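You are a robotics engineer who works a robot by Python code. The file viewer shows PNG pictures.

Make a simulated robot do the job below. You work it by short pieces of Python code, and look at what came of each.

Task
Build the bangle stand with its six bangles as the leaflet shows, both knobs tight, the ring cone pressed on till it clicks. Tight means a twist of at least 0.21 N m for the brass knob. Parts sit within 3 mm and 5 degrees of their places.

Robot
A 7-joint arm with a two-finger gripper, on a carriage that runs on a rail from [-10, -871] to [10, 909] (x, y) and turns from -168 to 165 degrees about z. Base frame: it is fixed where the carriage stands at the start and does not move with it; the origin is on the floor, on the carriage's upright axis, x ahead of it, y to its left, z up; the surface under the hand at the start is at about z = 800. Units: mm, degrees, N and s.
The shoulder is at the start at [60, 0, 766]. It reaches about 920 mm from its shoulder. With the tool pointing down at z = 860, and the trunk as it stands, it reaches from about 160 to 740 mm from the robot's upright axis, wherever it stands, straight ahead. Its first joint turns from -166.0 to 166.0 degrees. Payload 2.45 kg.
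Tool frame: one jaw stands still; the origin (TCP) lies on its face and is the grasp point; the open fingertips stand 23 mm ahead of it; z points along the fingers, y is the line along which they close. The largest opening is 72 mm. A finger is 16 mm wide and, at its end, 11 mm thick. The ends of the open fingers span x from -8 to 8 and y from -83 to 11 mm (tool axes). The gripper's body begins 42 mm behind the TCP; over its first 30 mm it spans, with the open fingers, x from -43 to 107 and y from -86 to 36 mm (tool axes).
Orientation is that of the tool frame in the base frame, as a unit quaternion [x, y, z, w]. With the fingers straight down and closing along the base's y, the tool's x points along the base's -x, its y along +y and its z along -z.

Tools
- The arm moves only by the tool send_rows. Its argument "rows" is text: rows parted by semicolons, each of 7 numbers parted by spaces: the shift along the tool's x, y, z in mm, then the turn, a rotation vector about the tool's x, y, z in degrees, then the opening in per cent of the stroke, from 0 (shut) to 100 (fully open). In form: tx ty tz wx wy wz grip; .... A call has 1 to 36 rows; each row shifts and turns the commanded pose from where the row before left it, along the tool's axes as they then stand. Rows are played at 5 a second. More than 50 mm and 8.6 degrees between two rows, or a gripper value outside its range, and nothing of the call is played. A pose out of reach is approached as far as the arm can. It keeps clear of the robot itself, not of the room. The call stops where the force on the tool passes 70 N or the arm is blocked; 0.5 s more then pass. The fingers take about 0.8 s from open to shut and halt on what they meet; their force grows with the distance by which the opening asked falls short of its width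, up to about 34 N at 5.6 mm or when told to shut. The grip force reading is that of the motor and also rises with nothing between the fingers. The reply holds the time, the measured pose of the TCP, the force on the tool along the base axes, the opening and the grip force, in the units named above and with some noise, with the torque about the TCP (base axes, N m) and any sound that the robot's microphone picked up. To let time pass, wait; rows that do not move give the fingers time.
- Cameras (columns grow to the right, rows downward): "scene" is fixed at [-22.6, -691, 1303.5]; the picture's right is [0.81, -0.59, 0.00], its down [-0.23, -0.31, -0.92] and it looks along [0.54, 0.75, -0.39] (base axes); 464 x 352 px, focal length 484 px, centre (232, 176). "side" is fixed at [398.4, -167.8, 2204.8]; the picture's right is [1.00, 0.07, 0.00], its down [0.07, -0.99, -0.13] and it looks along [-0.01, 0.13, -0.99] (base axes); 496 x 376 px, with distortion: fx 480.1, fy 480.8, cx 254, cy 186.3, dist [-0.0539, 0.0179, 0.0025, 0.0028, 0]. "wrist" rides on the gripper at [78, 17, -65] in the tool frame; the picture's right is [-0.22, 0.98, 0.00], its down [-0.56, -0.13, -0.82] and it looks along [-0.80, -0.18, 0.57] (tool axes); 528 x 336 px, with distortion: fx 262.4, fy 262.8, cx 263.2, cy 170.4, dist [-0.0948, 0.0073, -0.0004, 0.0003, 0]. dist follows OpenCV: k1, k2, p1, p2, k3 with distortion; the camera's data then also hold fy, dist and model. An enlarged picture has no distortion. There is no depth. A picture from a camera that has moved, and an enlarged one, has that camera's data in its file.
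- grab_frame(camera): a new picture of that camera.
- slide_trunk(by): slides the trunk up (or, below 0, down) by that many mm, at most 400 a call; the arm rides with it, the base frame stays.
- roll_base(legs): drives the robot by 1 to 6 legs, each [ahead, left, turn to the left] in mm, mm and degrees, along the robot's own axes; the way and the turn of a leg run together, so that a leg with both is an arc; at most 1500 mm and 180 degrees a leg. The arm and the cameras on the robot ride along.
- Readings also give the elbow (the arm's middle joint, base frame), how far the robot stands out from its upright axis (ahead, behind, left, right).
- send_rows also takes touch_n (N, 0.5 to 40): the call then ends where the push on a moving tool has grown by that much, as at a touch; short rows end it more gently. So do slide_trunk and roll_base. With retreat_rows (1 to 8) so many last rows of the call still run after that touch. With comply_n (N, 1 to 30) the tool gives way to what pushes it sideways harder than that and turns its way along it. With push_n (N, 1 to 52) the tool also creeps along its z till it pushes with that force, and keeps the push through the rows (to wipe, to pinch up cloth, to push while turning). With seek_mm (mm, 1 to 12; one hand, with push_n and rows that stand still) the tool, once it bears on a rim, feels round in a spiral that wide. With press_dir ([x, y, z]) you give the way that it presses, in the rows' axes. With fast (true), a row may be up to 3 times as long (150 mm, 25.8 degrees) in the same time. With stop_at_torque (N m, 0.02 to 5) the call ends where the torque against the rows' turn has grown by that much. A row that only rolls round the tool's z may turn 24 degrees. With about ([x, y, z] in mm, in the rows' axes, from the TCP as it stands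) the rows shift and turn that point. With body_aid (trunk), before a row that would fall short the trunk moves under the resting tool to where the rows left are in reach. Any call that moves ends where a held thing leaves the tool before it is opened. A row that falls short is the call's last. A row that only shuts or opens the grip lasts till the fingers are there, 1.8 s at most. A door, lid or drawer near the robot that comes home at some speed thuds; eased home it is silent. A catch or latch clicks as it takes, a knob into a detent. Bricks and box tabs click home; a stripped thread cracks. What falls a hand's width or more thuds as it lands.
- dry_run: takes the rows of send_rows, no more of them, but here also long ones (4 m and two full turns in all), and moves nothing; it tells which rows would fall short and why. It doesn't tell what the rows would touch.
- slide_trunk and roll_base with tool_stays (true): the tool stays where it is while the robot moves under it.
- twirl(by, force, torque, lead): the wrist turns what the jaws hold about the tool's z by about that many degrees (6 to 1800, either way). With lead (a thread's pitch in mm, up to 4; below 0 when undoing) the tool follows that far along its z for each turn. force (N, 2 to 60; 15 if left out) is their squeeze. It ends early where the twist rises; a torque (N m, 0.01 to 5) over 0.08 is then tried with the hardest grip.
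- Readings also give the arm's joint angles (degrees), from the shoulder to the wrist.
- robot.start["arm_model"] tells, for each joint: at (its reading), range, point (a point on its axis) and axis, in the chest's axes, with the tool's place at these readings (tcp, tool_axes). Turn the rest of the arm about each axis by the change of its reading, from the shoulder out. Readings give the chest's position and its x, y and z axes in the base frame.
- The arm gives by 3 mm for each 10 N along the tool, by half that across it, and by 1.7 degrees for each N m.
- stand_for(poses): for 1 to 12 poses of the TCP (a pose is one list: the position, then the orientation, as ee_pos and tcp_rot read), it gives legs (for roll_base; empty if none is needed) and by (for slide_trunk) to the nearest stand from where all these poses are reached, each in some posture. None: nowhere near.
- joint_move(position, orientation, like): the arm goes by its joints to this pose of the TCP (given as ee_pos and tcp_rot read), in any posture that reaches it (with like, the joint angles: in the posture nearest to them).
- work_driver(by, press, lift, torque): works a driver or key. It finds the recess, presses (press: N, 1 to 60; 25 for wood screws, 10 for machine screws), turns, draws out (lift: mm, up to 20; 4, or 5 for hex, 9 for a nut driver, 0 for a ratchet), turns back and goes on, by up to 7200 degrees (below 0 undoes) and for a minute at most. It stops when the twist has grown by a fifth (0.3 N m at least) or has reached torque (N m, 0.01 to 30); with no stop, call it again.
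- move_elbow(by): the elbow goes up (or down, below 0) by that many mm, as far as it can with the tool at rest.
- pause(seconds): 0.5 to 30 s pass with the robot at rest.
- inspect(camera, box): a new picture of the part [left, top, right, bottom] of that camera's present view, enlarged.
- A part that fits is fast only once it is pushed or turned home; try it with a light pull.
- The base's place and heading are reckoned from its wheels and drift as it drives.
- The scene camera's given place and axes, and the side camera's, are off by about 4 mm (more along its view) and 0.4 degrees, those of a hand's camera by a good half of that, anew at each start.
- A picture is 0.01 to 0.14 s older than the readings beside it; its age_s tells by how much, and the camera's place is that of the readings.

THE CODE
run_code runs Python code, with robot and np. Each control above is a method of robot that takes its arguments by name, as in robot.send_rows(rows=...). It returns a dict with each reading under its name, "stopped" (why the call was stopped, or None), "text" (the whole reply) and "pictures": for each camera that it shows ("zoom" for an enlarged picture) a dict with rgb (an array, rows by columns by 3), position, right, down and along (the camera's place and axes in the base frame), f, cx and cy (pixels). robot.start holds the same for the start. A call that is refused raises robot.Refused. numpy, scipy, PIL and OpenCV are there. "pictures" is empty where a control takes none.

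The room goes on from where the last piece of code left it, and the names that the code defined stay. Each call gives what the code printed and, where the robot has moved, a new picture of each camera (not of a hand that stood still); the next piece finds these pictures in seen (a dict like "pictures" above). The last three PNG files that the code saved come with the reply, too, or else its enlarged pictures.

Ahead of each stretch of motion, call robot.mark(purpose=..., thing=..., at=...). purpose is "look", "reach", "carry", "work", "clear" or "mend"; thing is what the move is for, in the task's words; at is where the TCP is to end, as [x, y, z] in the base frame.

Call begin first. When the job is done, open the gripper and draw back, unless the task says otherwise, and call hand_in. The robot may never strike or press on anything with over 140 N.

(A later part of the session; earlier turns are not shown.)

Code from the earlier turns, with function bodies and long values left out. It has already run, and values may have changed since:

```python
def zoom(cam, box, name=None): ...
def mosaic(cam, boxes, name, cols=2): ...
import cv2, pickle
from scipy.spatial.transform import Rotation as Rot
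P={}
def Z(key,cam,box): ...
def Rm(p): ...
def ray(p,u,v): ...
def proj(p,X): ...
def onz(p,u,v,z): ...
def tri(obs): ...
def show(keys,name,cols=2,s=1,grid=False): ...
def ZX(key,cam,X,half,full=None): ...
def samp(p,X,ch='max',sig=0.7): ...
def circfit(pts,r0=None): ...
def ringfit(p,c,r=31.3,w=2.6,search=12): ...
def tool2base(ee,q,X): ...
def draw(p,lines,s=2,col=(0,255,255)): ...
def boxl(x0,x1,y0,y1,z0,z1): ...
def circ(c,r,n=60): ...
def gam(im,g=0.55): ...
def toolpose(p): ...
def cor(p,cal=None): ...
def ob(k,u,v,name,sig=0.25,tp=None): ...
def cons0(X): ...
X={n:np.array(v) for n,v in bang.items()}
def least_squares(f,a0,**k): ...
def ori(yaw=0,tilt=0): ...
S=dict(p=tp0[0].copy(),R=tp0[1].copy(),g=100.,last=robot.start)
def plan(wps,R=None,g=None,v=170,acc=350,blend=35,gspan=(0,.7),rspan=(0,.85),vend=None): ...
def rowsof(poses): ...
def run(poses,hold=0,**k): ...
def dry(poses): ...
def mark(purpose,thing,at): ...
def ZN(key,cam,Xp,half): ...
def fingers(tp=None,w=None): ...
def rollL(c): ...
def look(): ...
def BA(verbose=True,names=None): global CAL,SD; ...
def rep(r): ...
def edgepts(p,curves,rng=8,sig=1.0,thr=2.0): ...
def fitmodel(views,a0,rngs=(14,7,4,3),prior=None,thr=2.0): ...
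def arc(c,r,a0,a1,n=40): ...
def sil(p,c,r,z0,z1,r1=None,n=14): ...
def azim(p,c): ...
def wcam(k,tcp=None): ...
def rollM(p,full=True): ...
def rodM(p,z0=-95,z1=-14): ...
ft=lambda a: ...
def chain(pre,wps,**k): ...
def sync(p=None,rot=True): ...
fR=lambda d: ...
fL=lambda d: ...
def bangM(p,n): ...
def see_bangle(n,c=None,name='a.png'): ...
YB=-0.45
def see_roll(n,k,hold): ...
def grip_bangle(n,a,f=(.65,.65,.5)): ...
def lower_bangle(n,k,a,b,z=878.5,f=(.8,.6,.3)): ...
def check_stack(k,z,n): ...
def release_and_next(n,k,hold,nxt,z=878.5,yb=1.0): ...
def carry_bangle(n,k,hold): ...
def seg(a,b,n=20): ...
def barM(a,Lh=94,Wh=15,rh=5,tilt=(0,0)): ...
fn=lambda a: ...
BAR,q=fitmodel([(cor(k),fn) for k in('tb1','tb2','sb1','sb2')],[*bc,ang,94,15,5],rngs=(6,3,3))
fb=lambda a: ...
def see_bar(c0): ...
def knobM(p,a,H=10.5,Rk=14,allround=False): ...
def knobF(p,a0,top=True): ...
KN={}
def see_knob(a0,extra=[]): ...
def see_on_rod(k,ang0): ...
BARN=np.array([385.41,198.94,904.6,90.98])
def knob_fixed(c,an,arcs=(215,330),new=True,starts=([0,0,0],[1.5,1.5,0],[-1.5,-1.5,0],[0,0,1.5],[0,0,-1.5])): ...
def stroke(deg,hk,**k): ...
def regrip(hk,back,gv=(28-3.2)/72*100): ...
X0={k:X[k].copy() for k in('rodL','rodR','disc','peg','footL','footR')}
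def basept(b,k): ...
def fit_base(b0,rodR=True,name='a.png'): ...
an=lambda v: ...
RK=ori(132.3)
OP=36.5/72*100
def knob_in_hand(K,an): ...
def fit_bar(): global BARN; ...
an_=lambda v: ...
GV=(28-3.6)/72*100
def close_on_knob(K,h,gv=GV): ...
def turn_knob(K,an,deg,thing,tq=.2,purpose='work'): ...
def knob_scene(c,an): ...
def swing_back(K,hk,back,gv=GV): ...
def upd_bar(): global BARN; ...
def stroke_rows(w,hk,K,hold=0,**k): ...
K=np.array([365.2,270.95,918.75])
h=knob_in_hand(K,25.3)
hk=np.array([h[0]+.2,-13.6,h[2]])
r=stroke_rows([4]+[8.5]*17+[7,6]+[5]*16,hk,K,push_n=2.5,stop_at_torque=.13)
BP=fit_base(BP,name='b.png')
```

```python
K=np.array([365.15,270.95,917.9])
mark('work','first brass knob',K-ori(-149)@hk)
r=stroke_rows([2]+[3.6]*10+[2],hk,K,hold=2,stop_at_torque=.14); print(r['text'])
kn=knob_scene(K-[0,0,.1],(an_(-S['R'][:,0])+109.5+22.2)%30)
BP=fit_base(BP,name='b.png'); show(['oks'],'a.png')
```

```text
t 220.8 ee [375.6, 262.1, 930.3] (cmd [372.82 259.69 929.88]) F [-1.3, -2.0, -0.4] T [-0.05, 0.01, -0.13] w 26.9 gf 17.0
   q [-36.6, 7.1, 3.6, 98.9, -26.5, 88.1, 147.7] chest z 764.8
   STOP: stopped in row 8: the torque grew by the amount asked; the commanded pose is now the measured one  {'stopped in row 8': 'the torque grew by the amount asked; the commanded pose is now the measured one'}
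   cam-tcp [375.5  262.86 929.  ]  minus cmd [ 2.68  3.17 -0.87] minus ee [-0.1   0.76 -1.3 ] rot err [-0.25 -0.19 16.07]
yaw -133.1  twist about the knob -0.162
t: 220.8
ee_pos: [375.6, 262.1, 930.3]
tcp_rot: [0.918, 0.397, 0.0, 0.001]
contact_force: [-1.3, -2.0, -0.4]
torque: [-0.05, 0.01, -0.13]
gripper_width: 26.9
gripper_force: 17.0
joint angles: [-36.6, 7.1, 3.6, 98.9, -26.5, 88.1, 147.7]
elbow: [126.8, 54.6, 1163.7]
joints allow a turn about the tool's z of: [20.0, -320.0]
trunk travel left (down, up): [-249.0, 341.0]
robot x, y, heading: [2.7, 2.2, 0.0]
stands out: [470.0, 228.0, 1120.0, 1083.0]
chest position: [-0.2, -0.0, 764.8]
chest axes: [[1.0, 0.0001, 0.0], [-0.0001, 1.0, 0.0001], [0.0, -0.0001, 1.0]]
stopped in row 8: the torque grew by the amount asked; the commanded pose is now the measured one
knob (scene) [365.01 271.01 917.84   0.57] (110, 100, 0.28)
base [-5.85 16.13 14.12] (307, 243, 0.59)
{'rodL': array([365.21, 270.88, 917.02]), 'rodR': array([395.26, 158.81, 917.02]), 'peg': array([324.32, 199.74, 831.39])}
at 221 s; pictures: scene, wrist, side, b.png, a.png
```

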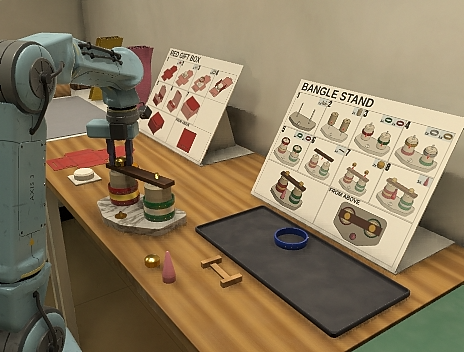

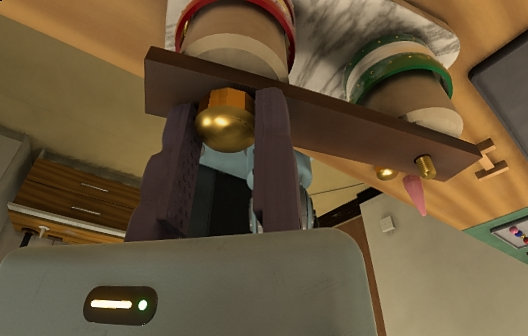

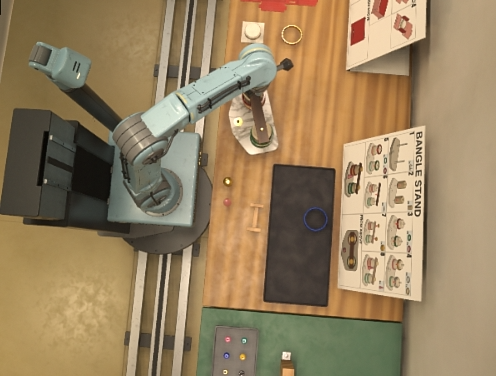

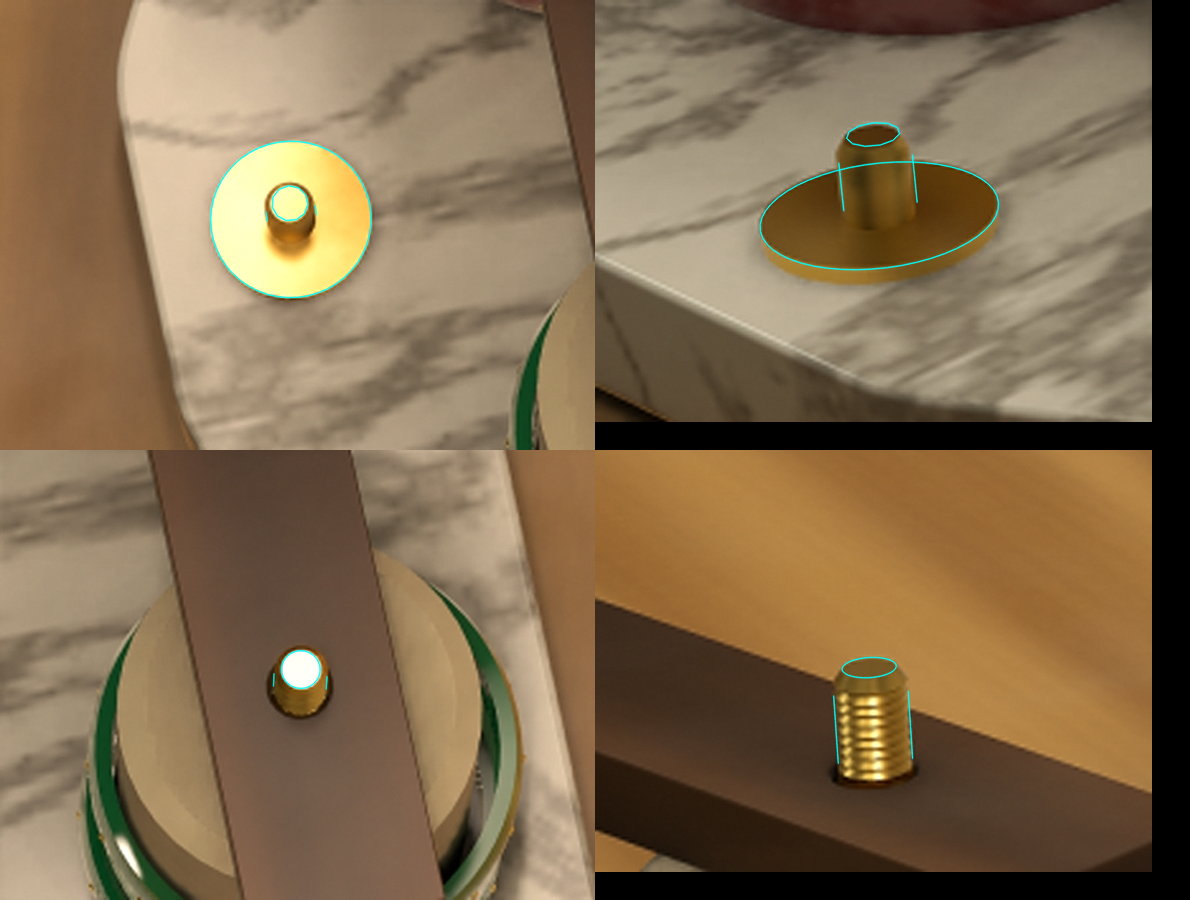

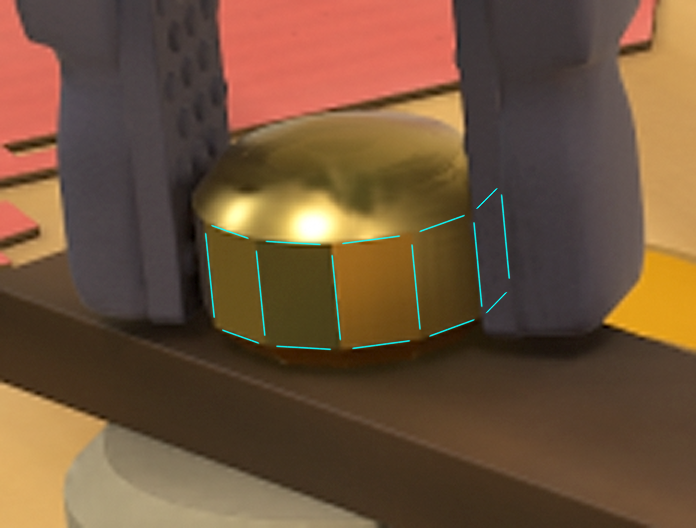

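```python
S['g']=0
mark('work','first brass knob',K-ori(-138)@hk)
r=stroke_rows([0,1,1,1,1],hk,K,hold=2,stop_at_torque=.5)
kn=knob_scene(K-[0,0,.1],kn[3]-1)
```

```text
t 222.7 ee [375.1, 261.6, 930.3] (cmd [375.01 261.54 929.88]) F [1.4, -3.4, 3.1] T [-0.18, -0.1, 0.07] w 26.9 gf 32.6
   q [-36.8, 7.1, 3.4, 99.0, -26.5, 88.1, 151.0] chest z 764.9
   STOP: None  {'mean force': [1.96, -2.98, 2.26]}
   cam-tcp [374.92 261.93 929.08]  minus cmd [-0.09  0.39 -0.8 ] minus ee [-0.18  0.33 -1.22] rot err [-0.25 -0.16  0.76]
yaw -136.4  twist about the knob 0.050
knob (scene) [364.58 271.18 917.89  29.26] (112, 93, 0.55)
at 223 s; pictures: scene, wrist, side, 547_zoom.png
```

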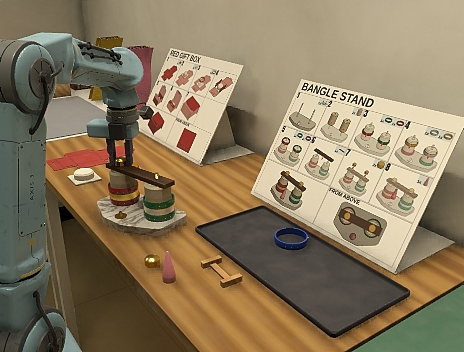

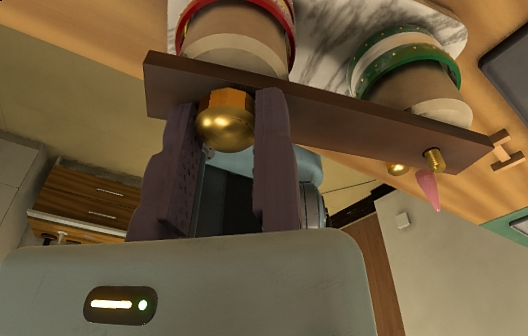

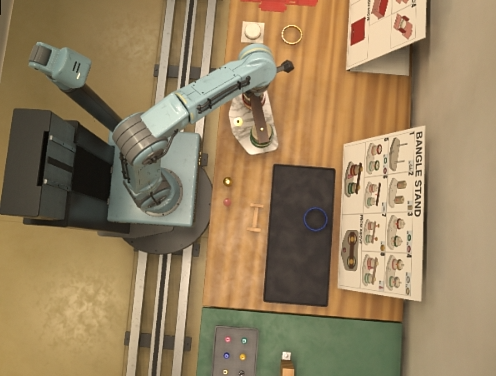

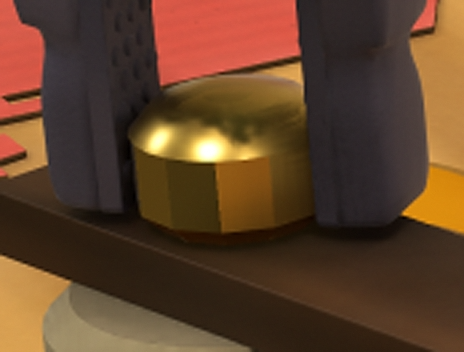

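```python
mark('work','first brass knob',K-ori(-142)@hk)
r=stroke_rows([1,1,1,1],hk,K,hold=2,stop_at_torque=.33)
kn=knob_scene(K-[0,0,.1],kn[3]-2); BP=fit_base(BP,name='b.png'); show(['oks'],'b.png')
```

```text
t 224.4 ee [374.4, 261.0, 929.5] (cmd [374.32 260.88 929.88]) F [0.1, -1.0, 0.2] T [0.04, 0.11, 0.26] w 26.9 gf 33.4
   q [-37.0, 6.9, 3.1, 99.1, -26.4, 88.1, 154.8] chest z 764.9
   STOP: None  {'mean force': [-0.3, -1.39, 0.16]}
   cam-tcp [375.14 261.93 929.71]  minus cmd [ 0.82  1.05 -0.17] minus ee [0.74 0.93 0.21] rot err [-0.17  0.01  0.91]
yaw -140.2  twist about the knob 0.252
knob (scene) [364.88 271.06 917.86  24.27] (112, 95, 0.33)
base [-5.86 16.16 14.14] (306, 245, 0.57)
{'rodL': array([365.19, 270.91, 917.02]), 'rodR': array([395.27, 158.84, 917.02]), 'peg': array([324.32, 199.75, 831.39])}
at 224 s; pictures: scene, wrist, side, b.png
```

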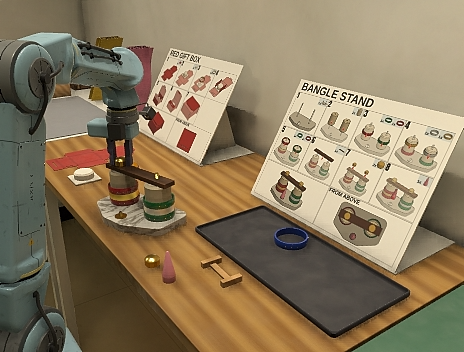

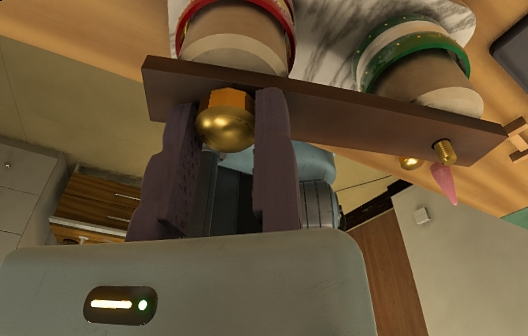

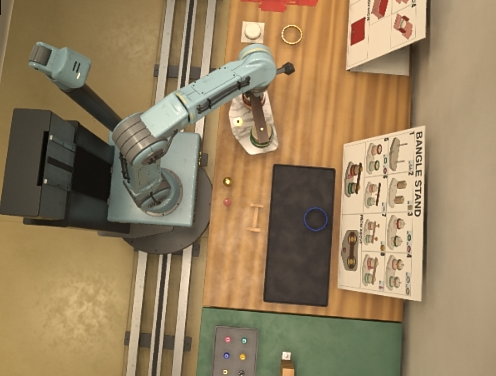

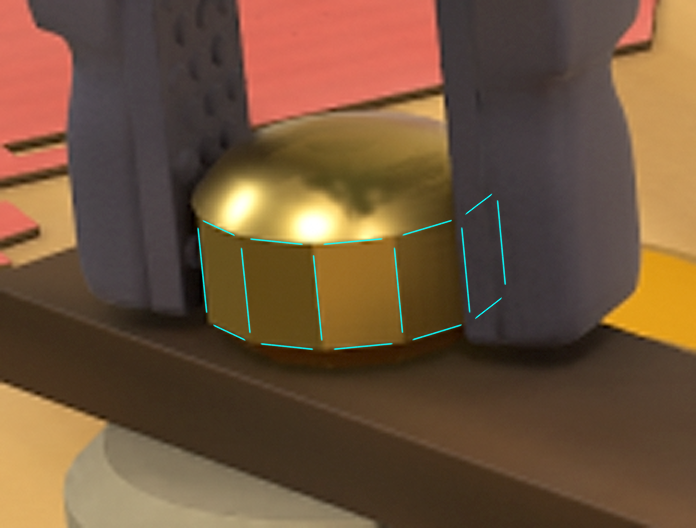

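```python
mark('work','first brass knob',K-ori(-144)@hk)
r=stroke_rows([1,1,1],hk,K,hold=2,stop_at_torque=.2)
kn=knob_scene(K-[0,0,.1],kn[3]-2); BP=fit_base(BP,name='b.png'); show(['oks'],'b.png')
```

```text
t 225.9 ee [374.0, 260.7, 929.5] (cmd [373.79 260.41 929.88]) F [-0.9, -0.6, 0.4] T [0.07, 0.0, 0.17] w 26.9 gf 32.8
   q [-37.2, 6.9, 2.9, 99.1, -26.4, 88.3, 157.6] chest z 764.9
   STOP: None  {'mean force': [-1.14, -0.69, -0.1]}
   cam-tcp [373.44 261.1  928.41]  minus cmd [-0.35  0.69 -1.47] minus ee [-0.56  0.4  -1.09] rot err [-0.27 -0.02  0.98]
yaw -143.1  twist about the knob 0.155
knob (scene) [364.93 271.04 917.85  21.97] (103, 92, 0.25)
base [-5.85 16.14 14.12] (307, 247, 0.55)
{'rodL': array([365.22, 270.89, 917.02]), 'rodR': array([395.26, 158.82, 917.02]), 'peg': array([324.32, 199.76, 831.39])}
at 226 s; pictures: scene, wrist, side, b.png
```

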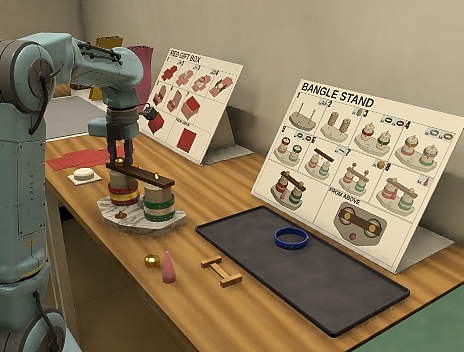

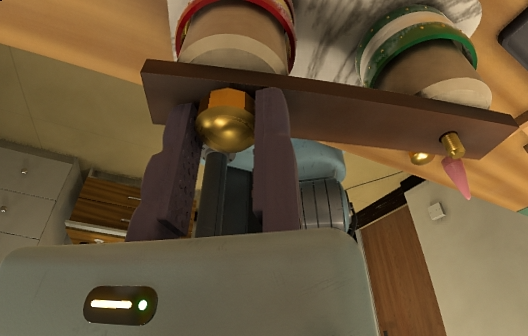

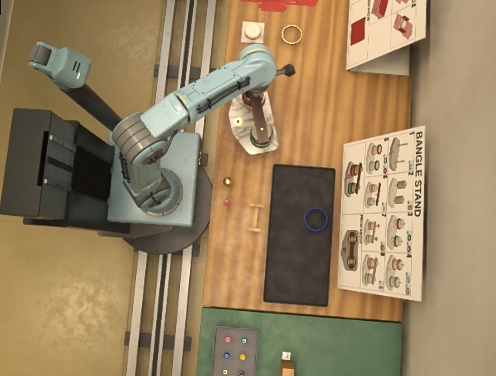

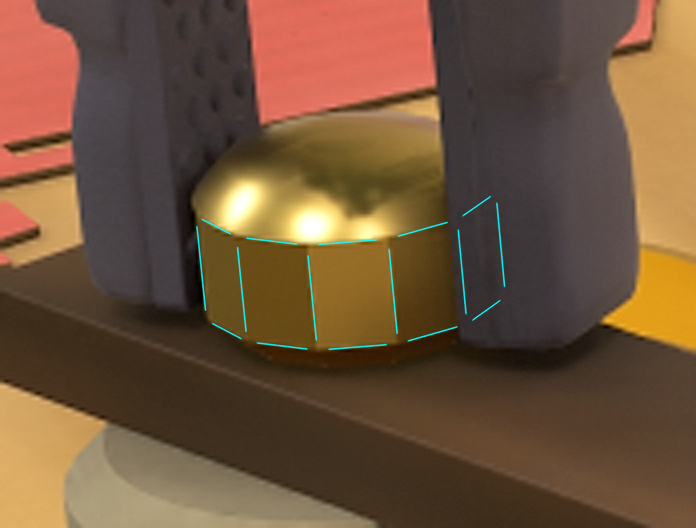

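```python
mark('work','first brass knob',K-ori(-148)@hk)
r=stroke_rows([1]*9,hk,K,stop_at_torque=.17); print(r['text'])
kn=knob_scene(K-[0,0,.1],(kn[3]+an_(-S['R'][:,0])+143.1)%30); BP=fit_base(BP,name='b.png'); show(['oks'],'b.png')
```

```text
t 226.8 ee [374.3, 260.8, 929.5] (cmd [372.03 259.19 929.88]) F [-0.2, -0.1, -0.5] T [0.04, -0.01, -0.19] w 26.9 gf 33.0
   q [-37.3, 7.0, 2.8, 99.1, -26.5, 88.3, 158.5] chest z 764.9
   STOP: stopped in row 2: the torque grew by the amount asked; the commanded pose is now the measured one  {'stopped in row 2': 'the torque grew by the amount asked; the commanded pose is now the measured one'}
   cam-tcp [374.11 261.39 930.18]  minus cmd [2.08 2.2  0.3 ] minus ee [-0.19  0.59  0.68] rot err [-0.29  0.04  8.94]
yaw -144.2  twist about the knob -0.193
t: 226.8
ee_pos: [374.3, 260.8, 929.5]
tcp_rot: [0.952, 0.306, -0.001, 0.002]
contact_force: [-0.2, -0.1, -0.5]
torque: [0.04, -0.01, -0.19]
gripper_width: 26.9
gripper_force: 33.0
joint angles: [-37.3, 7.0, 2.8, 99.1, -26.5, 88.3, 158.5]
elbow: [128.2, 53.5, 1164.3]
joints allow a turn about the tool's z of: [10.0, -330.0]
trunk travel left (down, up): [-249.0, 341.0]
robot x, y, heading: [2.7, 2.1, 0.0]
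stands out: [477.0, 228.0, 1120.0, 1083.0]
chest position: [-0.2, -0.0, 764.9]
chest axes: [[1.0, 0.0, 0.0], [0.0, 1.0, 0.0], [0.0, 0.0, 1.0]]
stopped in row 2: the torque grew by the amount asked; the commanded pose is now the measured one
knob (scene) [365.17 270.94 917.94  21.54] (103, 95, 0.26)
base [-5.7  16.3  14.03] (308, 227, 0.59)
{'rodL': array([365.46, 271.08, 917.02]), 'rodR': array([395.32, 158.95, 917.02]), 'peg': array([324.44, 200.01, 831.39])}
at 227 s; pictures: scene, wrist, side, b.png
```

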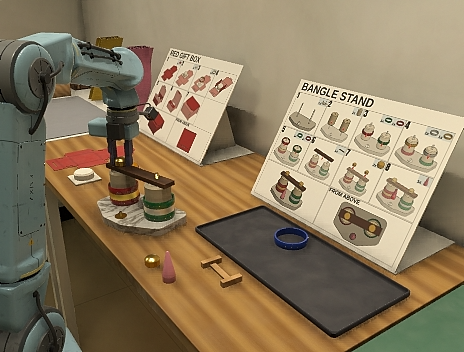

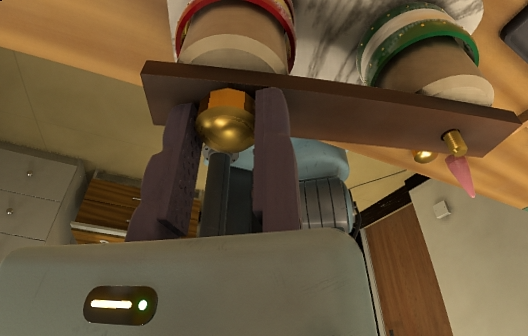

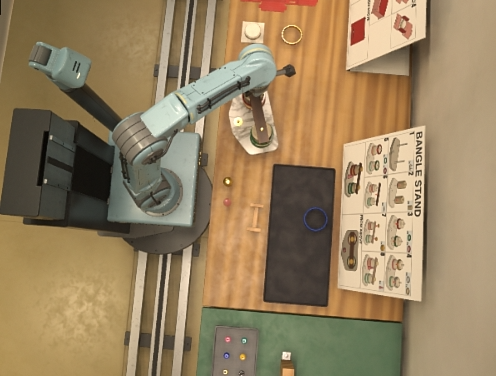

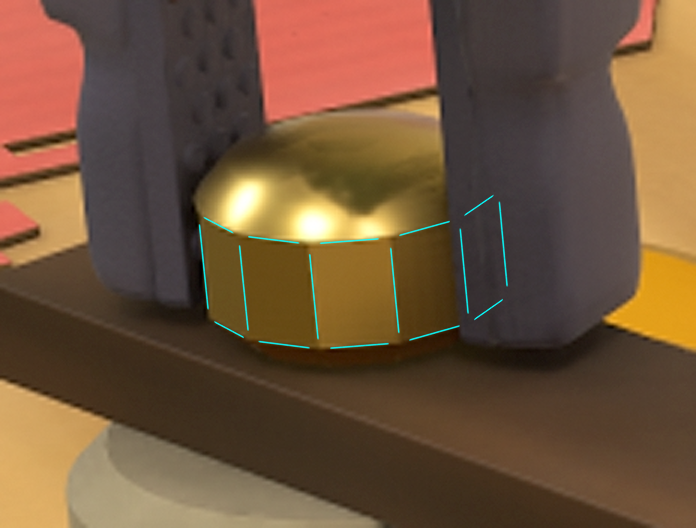

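```python
mark('work','first brass knob',K-ori(-150)@hk)
r=stroke_rows([1.5,1.5,1.5,1.5],hk,K,stop_at_torque=.62)
kn=knob_scene(K-[0,0,.1],(kn[3]+an_(-S['R'][:,0])+145)%30); BP=fit_base(BP,name='b.png'); show(['oks'],'b.png')
```

```text
t 228.6 ee [373.6, 259.2, 930.1] (cmd [372.63 259.56 929.88]) F [0.5, 0.2, 2.9] T [-0.09, -0.03, 0.19] w 26.9 gf 32.8
   q [-37.5, 6.7, 2.4, 99.4, -26.2, 88.1, 163.6] chest z 764.9
   cam-tcp [373.63 260.1  929.57]  minus cmd [ 1.    0.54 -0.31] minus ee [ 0.03  0.9  -0.53] rot err [-0.12  0.02  0.85]
yaw -149.3  twist about the knob 0.197
knob (scene) [365.17 270.94 917.94  20.35] (99, 97, 0.26)
base [-5.7  16.28 14.01] (307, 236, 0.6)
{'rodL': array([365.48, 271.06, 917.02]), 'rodR': array([395.31, 158.93, 917.02]), 'peg': array([324.44, 200.01, 831.39])}
at 229 s; pictures: scene, wrist, side, b.png
```

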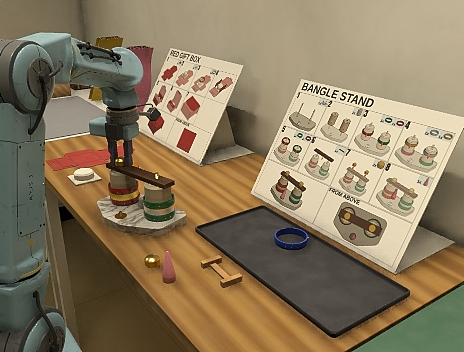

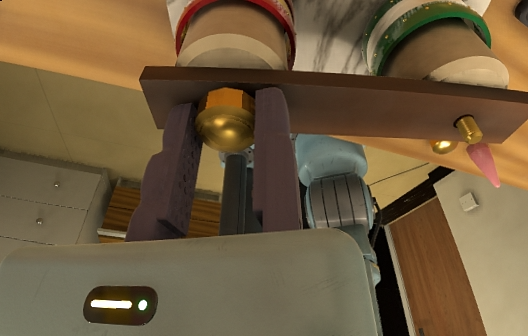

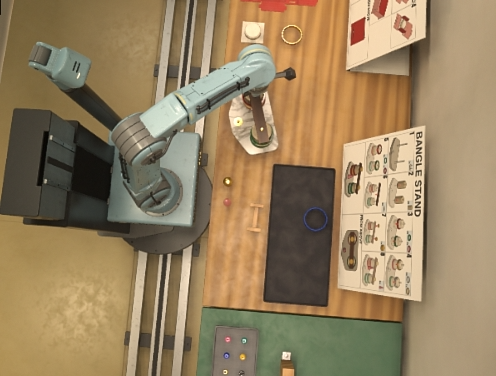

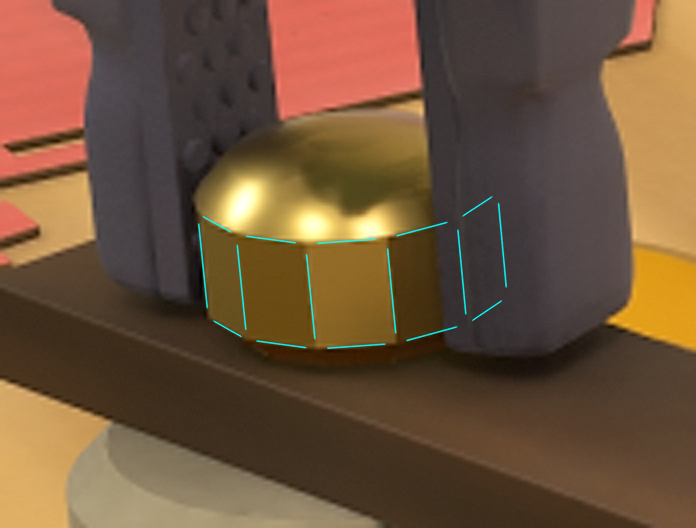

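```python
import inspect as _i
def planf(wps,R,g=None,maxrot=19,**k):
    """plan with a turn about the upright given as total yaw change R (deg), for fast rows"""
    dy=R; rs=k.pop('rspan',(0,.85)); v=k.pop('v',170)
    while True:
        ps=plan(wps,g=g,v=v,**k); n=len(ps); t=np.arange(1,n+1)/n
        x=np.clip((t-rs[0])/(rs[1]-rs[0]),0,1); ur=.5*x+.5*x*x*(3-2*x)
        if abs(dy)*np.diff(np.r_[0,ur]).max()<=maxrot: break
        v*=.93
    return [(p,Rot.from_euler('z',dy*u,degrees=True).as_matrix()@S['R'],gg) for (p,_,gg),u in zip(ps,ur)]
R=S['R']; p0=S['p'].copy(); yk=R[:,1]; up=p0+4.3*yk; up[2]=957
mark('clear','first brass knob',up)
run(chain([(p0,R,55),(p0+1.5*yk,R,55),(p0+3.8*yk+[0,0,1],R,55)],[up],v=120))
yaw=an_(-R[:,0]); RK=ori(89.4); yk=RK[:,1]; gK=np.r_[KN['k2'][:2],825.3]+13.4*yk; h=gK+4*yk+[0,0,26]
mark('reach','second brass knob',gK)
ps=planf([up+[-6,-15,14],h+[4,12,112],h],89.4-yaw,rspan=(.03,.8),v=170,acc=240,blend=[12,55]); dry(ps)
r=run(ps,hold=1,fast=True); look()
a=see_knob(KN['k2'])
BP=fit_base(BP,name='b.png'); upd_bar()
ZN('s9','scene',X['rodL']-[0,0,5],24)
show(['ok',draw(cor('s9'),[],1.5)],'b.png')
```

```text
t 230.4 ee [375.9, 255.3, 956.1] (cmd [374.76 255.83 957.  ]) F [-1.2, 0.8, -0.2] T [-0.01, 0.03, 0.05] w 39.8 gf 0.0
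   q [-37.2, 6.1, 2.2, 95.5, -28.4, 93.8, 161.2] chest z 764.9
21 every row is in reach
t 234.9 ee [289.6, 18.7, 852.7] (cmd [288.89  20.79 851.3 ]) F [0.1, 0.0, 0.1] T [-0.03, -0.01, -0.01] w 39.8 gf 0.2
   q [-51.5, -19.2, -35.1, 135.7, -32.7, 72.0, -85.3] chest z 764.8
   cam-tcp [289.79  20.38 851.73]  minus cmd [ 0.9  -0.4   0.43] minus ee [ 0.19  1.68 -0.97] rot err [-0.42  0.31  0.18]
knob [305.92  22.03 812.44  14.66] (120, 100, 0.25) minus exp [-0.37  1.43 -0.15  0.23] tool frame [ -1.42 -17.01  38.86]
base [-5.72 16.32 14.04] (241, 196, 0.41)
{'rodL': array([365.43, 271.1 , 917.02]), 'rodR': array([395.32, 158.98, 917.02]), 'peg': array([324.43, 200.01, 831.39])}
at 235 s; pictures: scene, wrist, side, b.png
```

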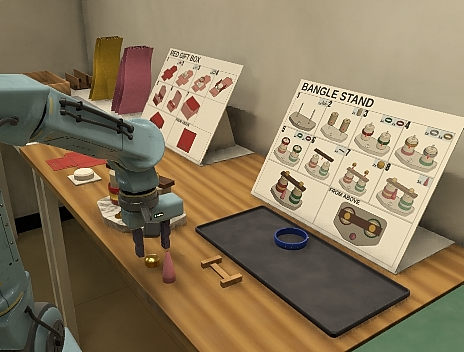

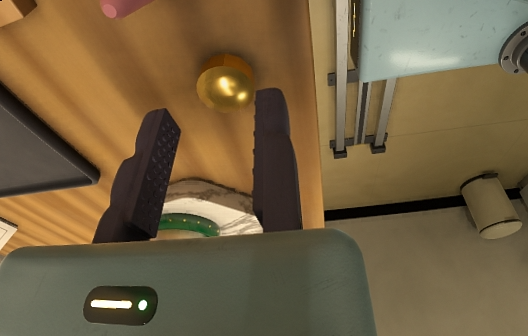

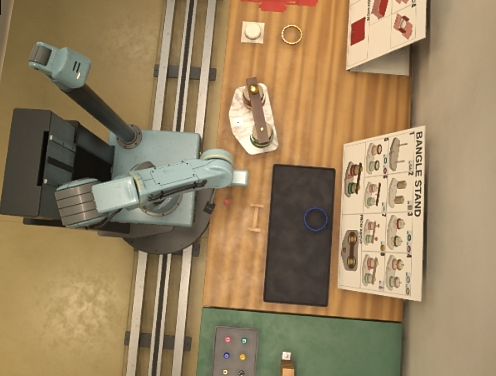

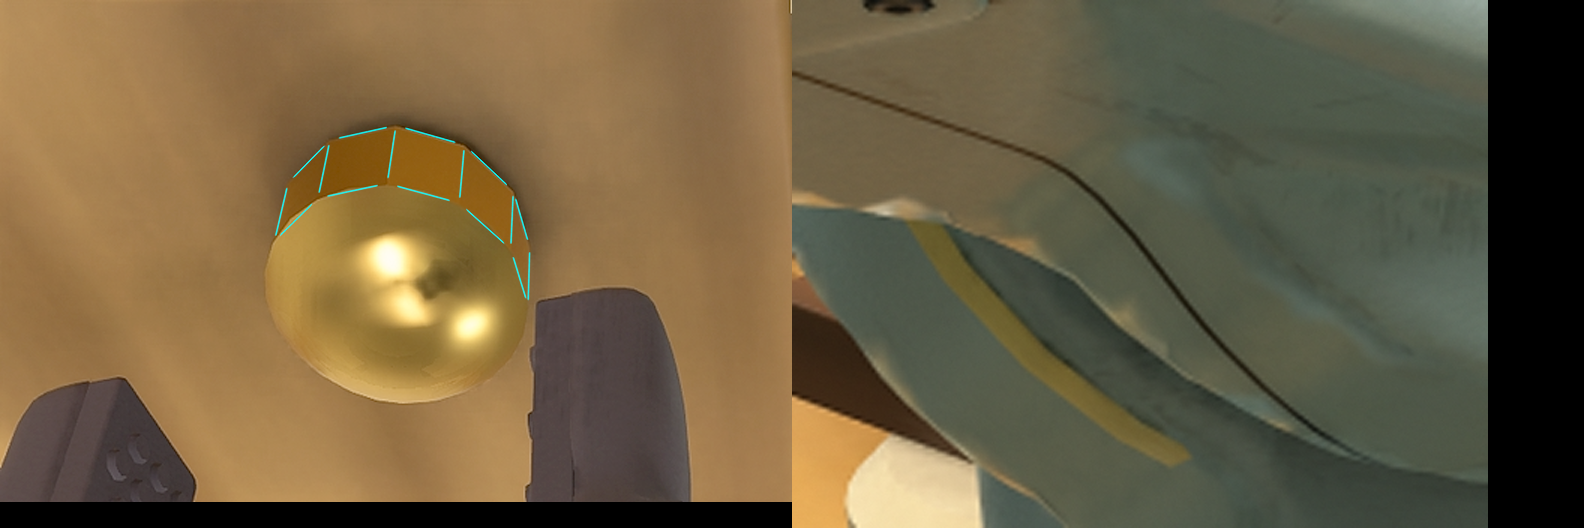

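```python
d=a[:3]-KN['k2'][:3]-YB*yk; print(d); S['p']=S['p']-d*[.7,.6,.8]
S['R']=Rot.from_rotvec([-.25,.15,.1],degrees=True).as_matrix()@RK
ps=plan([gK+3*yk+[0,0,10],gK+2*yk],R=RK,rspan=(0,.5),v=45,acc=140,blend=4)
ps+=[(gK+.8*yk,RK,GV),(gK,RK,GV),(gK,RK,GV)]
r=run(ps); look()
a=see_knob(KN['k2']); hk=RK.T@(a[:3]-S['p'])-[0,YB,0]; print(hk)
show(['ok'],'b.png')
assert 26<r['gripper_width']<28.5
hk=np.array([hk[0],-13.6,np.clip(hk[2],11.5,14)])
S['p']=KN['k2'][:3]-RK@hk
RK2=ori(149.4); t=X['rodR']+[0,0,4+13.3]-RK2@hk; p0=S['p'].copy()
mark('carry','second brass knob',t-[0,0,11.5])
ps=plan([[p0[0]+6,p0[1]+10,962],[t[0],t[1],964],t],R=RK2,rspan=(.2,.93),v=160,acc=220,blend=[60,15]); dry(ps)
ps=planf([[p0[0]+6,p0[1]+10,962],[t[0],t[1],964],t],60,maxrot=8.4,rspan=(.25,.95),v=160,acc=220,blend=[60,15]); dry(ps)
r=run(ps,hold=1); look(); print(r["joints allow a turn about the tool's z of"])
c=.6*np.array(r['ee_pos'])+.4*S['tp'][0]+RK2@hk; print('by readings',c-X['rodR'])
kk=knob_fixed(c,14.4); print(kk[:3]-X['rodR'])
```

```text
[-0.82  1.43 -0.15]
t 236.6 ee [295.2, 20.3, 826.8] (cmd [292.89  20.74 825.3 ]) F [-0.1, -0.6, 0.3] T [0.0, 0.04, -0.01] w 27.4 gf 15.2
   q [-51.8, -16.1, -37.7, 138.6, -29.4, 64.3, -84.8] chest z 764.7
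   cam-tcp [294.96  20.94 824.75]  minus cmd [ 2.08  0.2  -0.55] minus ee [-0.24  0.64 -2.05] rot err [-0.1   0.03  0.14]
knob [306.95  20.67 812.32  14.11] (107, 92, 0.28) minus exp [ 0.66  0.07 -0.26 -0.33] tool frame [ -0.08 -14.06  12.98]
[ -0.08 -13.61  12.98]
18 every row is in reach
13 every row is in reach
t 239.6 ee [389.9, 148.9, 948.4] (cmd [388.46 147.23 947.29]) F [0.6, 0.1, -0.5] T [-0.04, -0.01, -0.01] w 27.0 gf 15.8
   q [-65.3, -0.1, -41.0, 104.1, -27.1, 90.7, -151.9] chest z 764.7
   cam-tcp [390.05 148.38 948.13]  minus cmd [1.59 1.15 0.84] minus ee [ 0.15 -0.52 -0.27] rot err [-0.19  0.12  0.14]
[320.0, -20.0]
by readings [ 1.5   1.46 18.3 ]
knob (fixed cams) [396.72 160.2  935.35  14.59] (98, 85, 0.28)
[ 1.4   1.23 18.33]
at 240 s; pictures: scene, wrist, side, b.png, a.png
```

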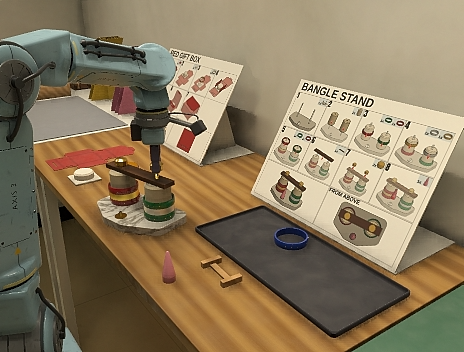

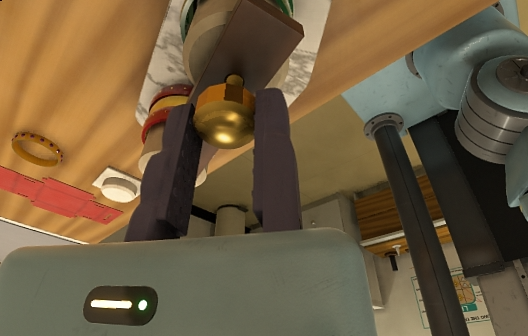

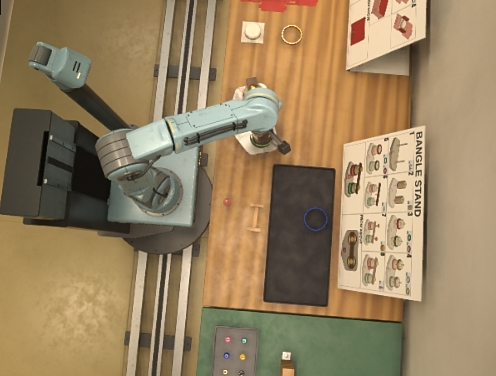

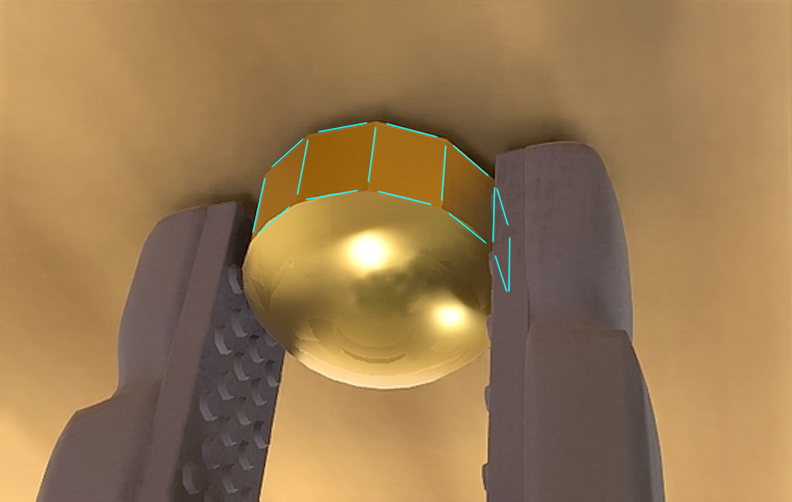

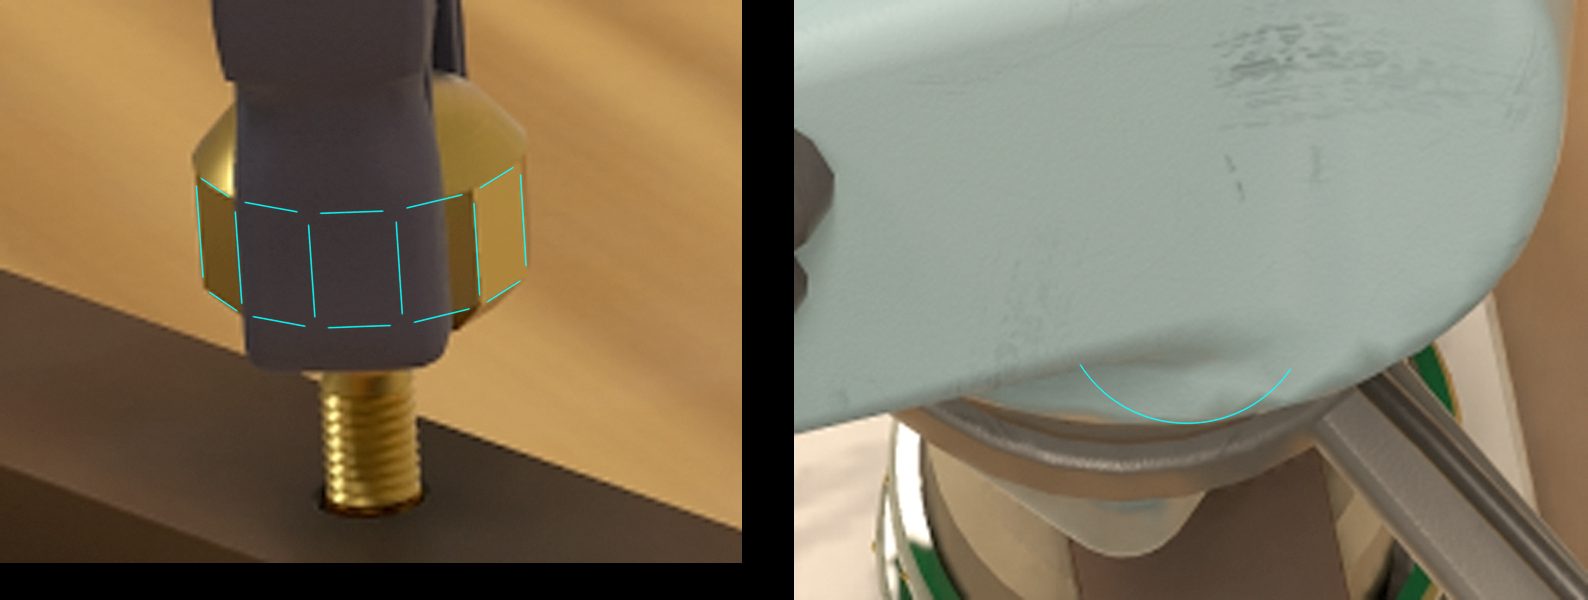

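```python
ZN('wk2','wrist',X['rodR']-[0,0,3],32); p=wcam('wk2',kk[:3]-RK2@hk)
kf=knobF(p,kk); a,q=fitmodel([(p,kf)],kk,rngs=(12,6,3),prior=[2,2,.1,3],thr=.8); print('knob seen minus assumed (tool)',RK2.T@(a[:3]-kk[:3]),q)
fw=lambda d:sil(p,X['rodR']+d,3.9,-12,-4,n=20)+barM(BARN+[*d,0],*BAR[4:])+[arc(X['rodR']+d-[0,0,12.4],4,azim(p,X['rodR'])-80,azim(p,X['rodR'])+80,16)]
d,q=fitmodel([(p,fw)],[0,0,0.],rngs=(12,6,3),prior=[3,3,.1],thr=1); print('stand seen minus assumed (tool)',RK2.T@d,q)
print('knob minus rod',a[:3]-d-X['rodR'])
show([gam(draw(p,fw(d)+kf(a),2),.7)],'a.png')
```

```text
knob seen minus assumed (tool) [-0.02 -0.35  0.01] (108, 92, 0.29)
stand seen minus assumed (tool) [-0.18 -0.71 -0.05] (124, 59, 1.1)
knob minus rod [ 1.36  0.84 18.26]
at 240 s; pictures: a.png
```

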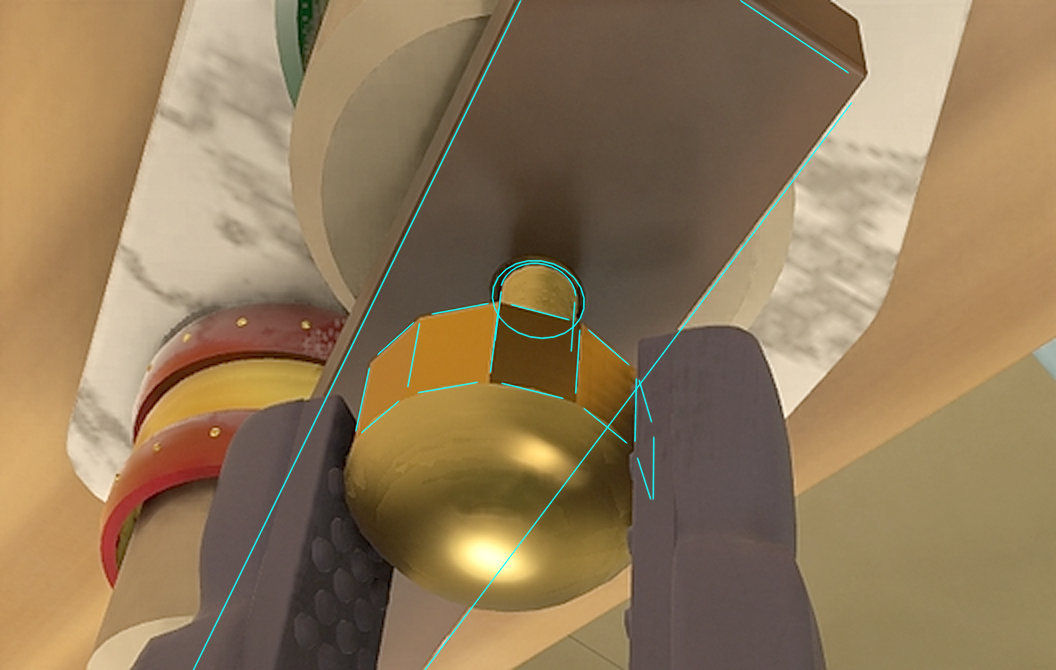

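```python
S['p']=kk[:3]-RK2@hk; off=np.array([1.38,1.05,0])
t=S['p']-off*.8
ps=plan([t-[0,0,1.2],t-[0,0,14.5]],v=8,acc=30,blend=.6)
r=run(ps,touch_n=4); look()
c=.6*np.array(r['ee_pos'])+.4*S['tp'][0]+RK2@hk; print('by readings',c-X['rodR'])
kn=knob_scene(np.r_[X['rodR'][:2],c[2]],14.5); print(kn[:3]-X['rodR']); show(['oks'],'a.png')
```

```text
t 242.1 ee [389.7, 148.6, 934.9] (cmd [388.76 147.62 933.82]) F [0.0, -0.5, -2.7] T [-0.02, -0.01, -0.02] w 27.0 gf 15.8
   q [-65.0, 0.0, -40.7, 106.3, -25.9, 87.9, -151.2] chest z 764.6
   STOP: stopped in row 10: the force on the tool changed by as much as was asked; the commanded pose now lies on the row's line, as far along as the tool got  {'stopped in row 10': "the force on the tool changed by as much as was asked; the commanded pose now lies on the row's line, as far along as the tool got"}
   cam-tcp [388.61 148.07 935.48]  minus cmd [-0.15  0.45  1.66] minus ee [-1.09 -0.53  0.58] rot err [-0.26  0.14  0.37]
by readings [0.8  1.15 5.14]
knob (scene) [395.32 158.98 922.78  14.59] (68, 57, 0.25)
[-0.    0.    5.77]
at 242 s; pictures: scene, wrist, side, a.png
```

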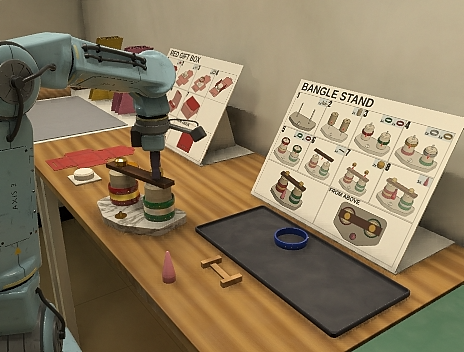

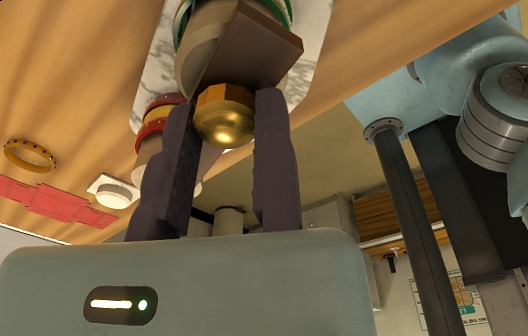

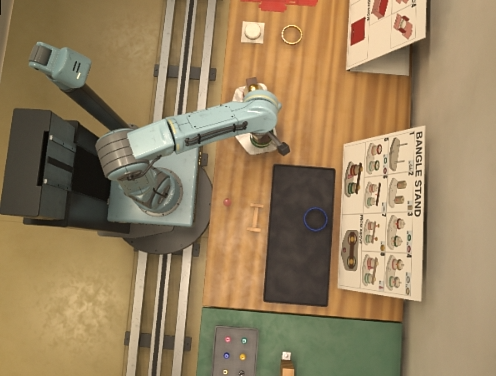

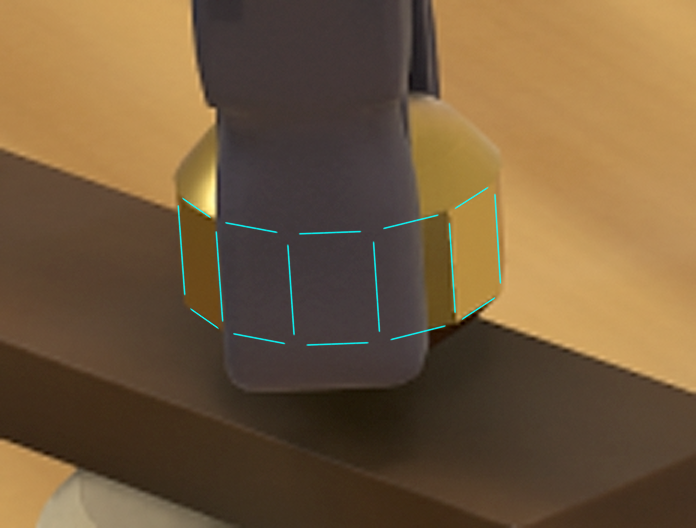

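```python
W300=[4.65]+[8.55]*34+[4.65]
K=np.r_[X['rodR'][:2],922.8]; hk=np.array([-.1,-13.55,12.9]); S['R']=Rot.from_euler('z',.25,degrees=True).as_matrix()@RK2; S['p']=K-S['R']@hk
mark('work','second brass knob',K-ori(149.4-300)@hk-[0,0,1])
r=stroke_rows(W300,hk,K,push_n=2.5,stop_at_torque=.18)
kn=knob_scene(K-[0,0,1.04],14.5)
def fit_base2(b0):
    ZN('b_td','side',basept(b0,'disc'),30);ZN('b_sd','scene',basept(b0,'disc'),22);ZN('b_tl','side',basept(b0,'rodL'),30);ZN('b_sl','scene',basept(b0,'rodL'),22)
    V=[]
    for k in('b_td','b_sd'):
        p=cor(k); V.append((p,lambda b,p=p:[circ(basept(b,'disc'),13,50),circ(basept(b,'peg'),2.9,12)]))
    kl=lambda b:np.r_[basept(b,'rodL')[:2]+[-.2,0],917.9,20.3+b[2]-14.0]
    for k in('b_tl','b_sl'):
        p=cor(k); f=knobF(p,kl(b0)); V.append((p,lambda b,f=f:f(kl(b))))
    b,q=fitmodel(V,b0,rngs=(12,6,3,3),prior=[3,3,2]); print('base',b,q)
    for k in X0: X[k]=basept(b,k)
    print({k:X[k] for k in('rodL','rodR','peg')}); P['ob']=dict(rgb=np.hstack([cv2.resize(draw(p,f(b),1),(348,264)) for p,f in V])); return b
BP=fit_base2(BP); show(['oks','ob'],'a.png',cols=1)
```

```text
t 252.8 ee [401.6, 146.2, 935.3] (cmd [402.11 147.25 935.7 ]) F [1.3, -1.9, 3.0] T [-0.04, 0.01, 0.0] w 27.0 gf 15.4
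   q [-60.9, 2.1, -38.8, 104.7, -24.5, 87.6, 146.6] chest z 764.7
   cam-tcp [402.36 146.38 933.9 ]  minus cmd [ 0.25 -0.87 -1.8 ] minus ee [ 0.76  0.18 -1.4 ] rot err [-0.21 -0.21 -0.02]
yaw -150.4  twist about the knob 0.002
knob (scene) [395.14 159.07 921.68  14.34] (97, 91, 0.26)
base [-5.74 16.23 13.76] (255, 207, 0.5)
{'rodL': array([365.68, 271.08, 917.02]), 'rodR': array([395.02, 158.82, 917.02]), 'peg': array([324.33, 200.2 , 831.39])}
at 253 s; pictures: scene, wrist, side, a.png
```

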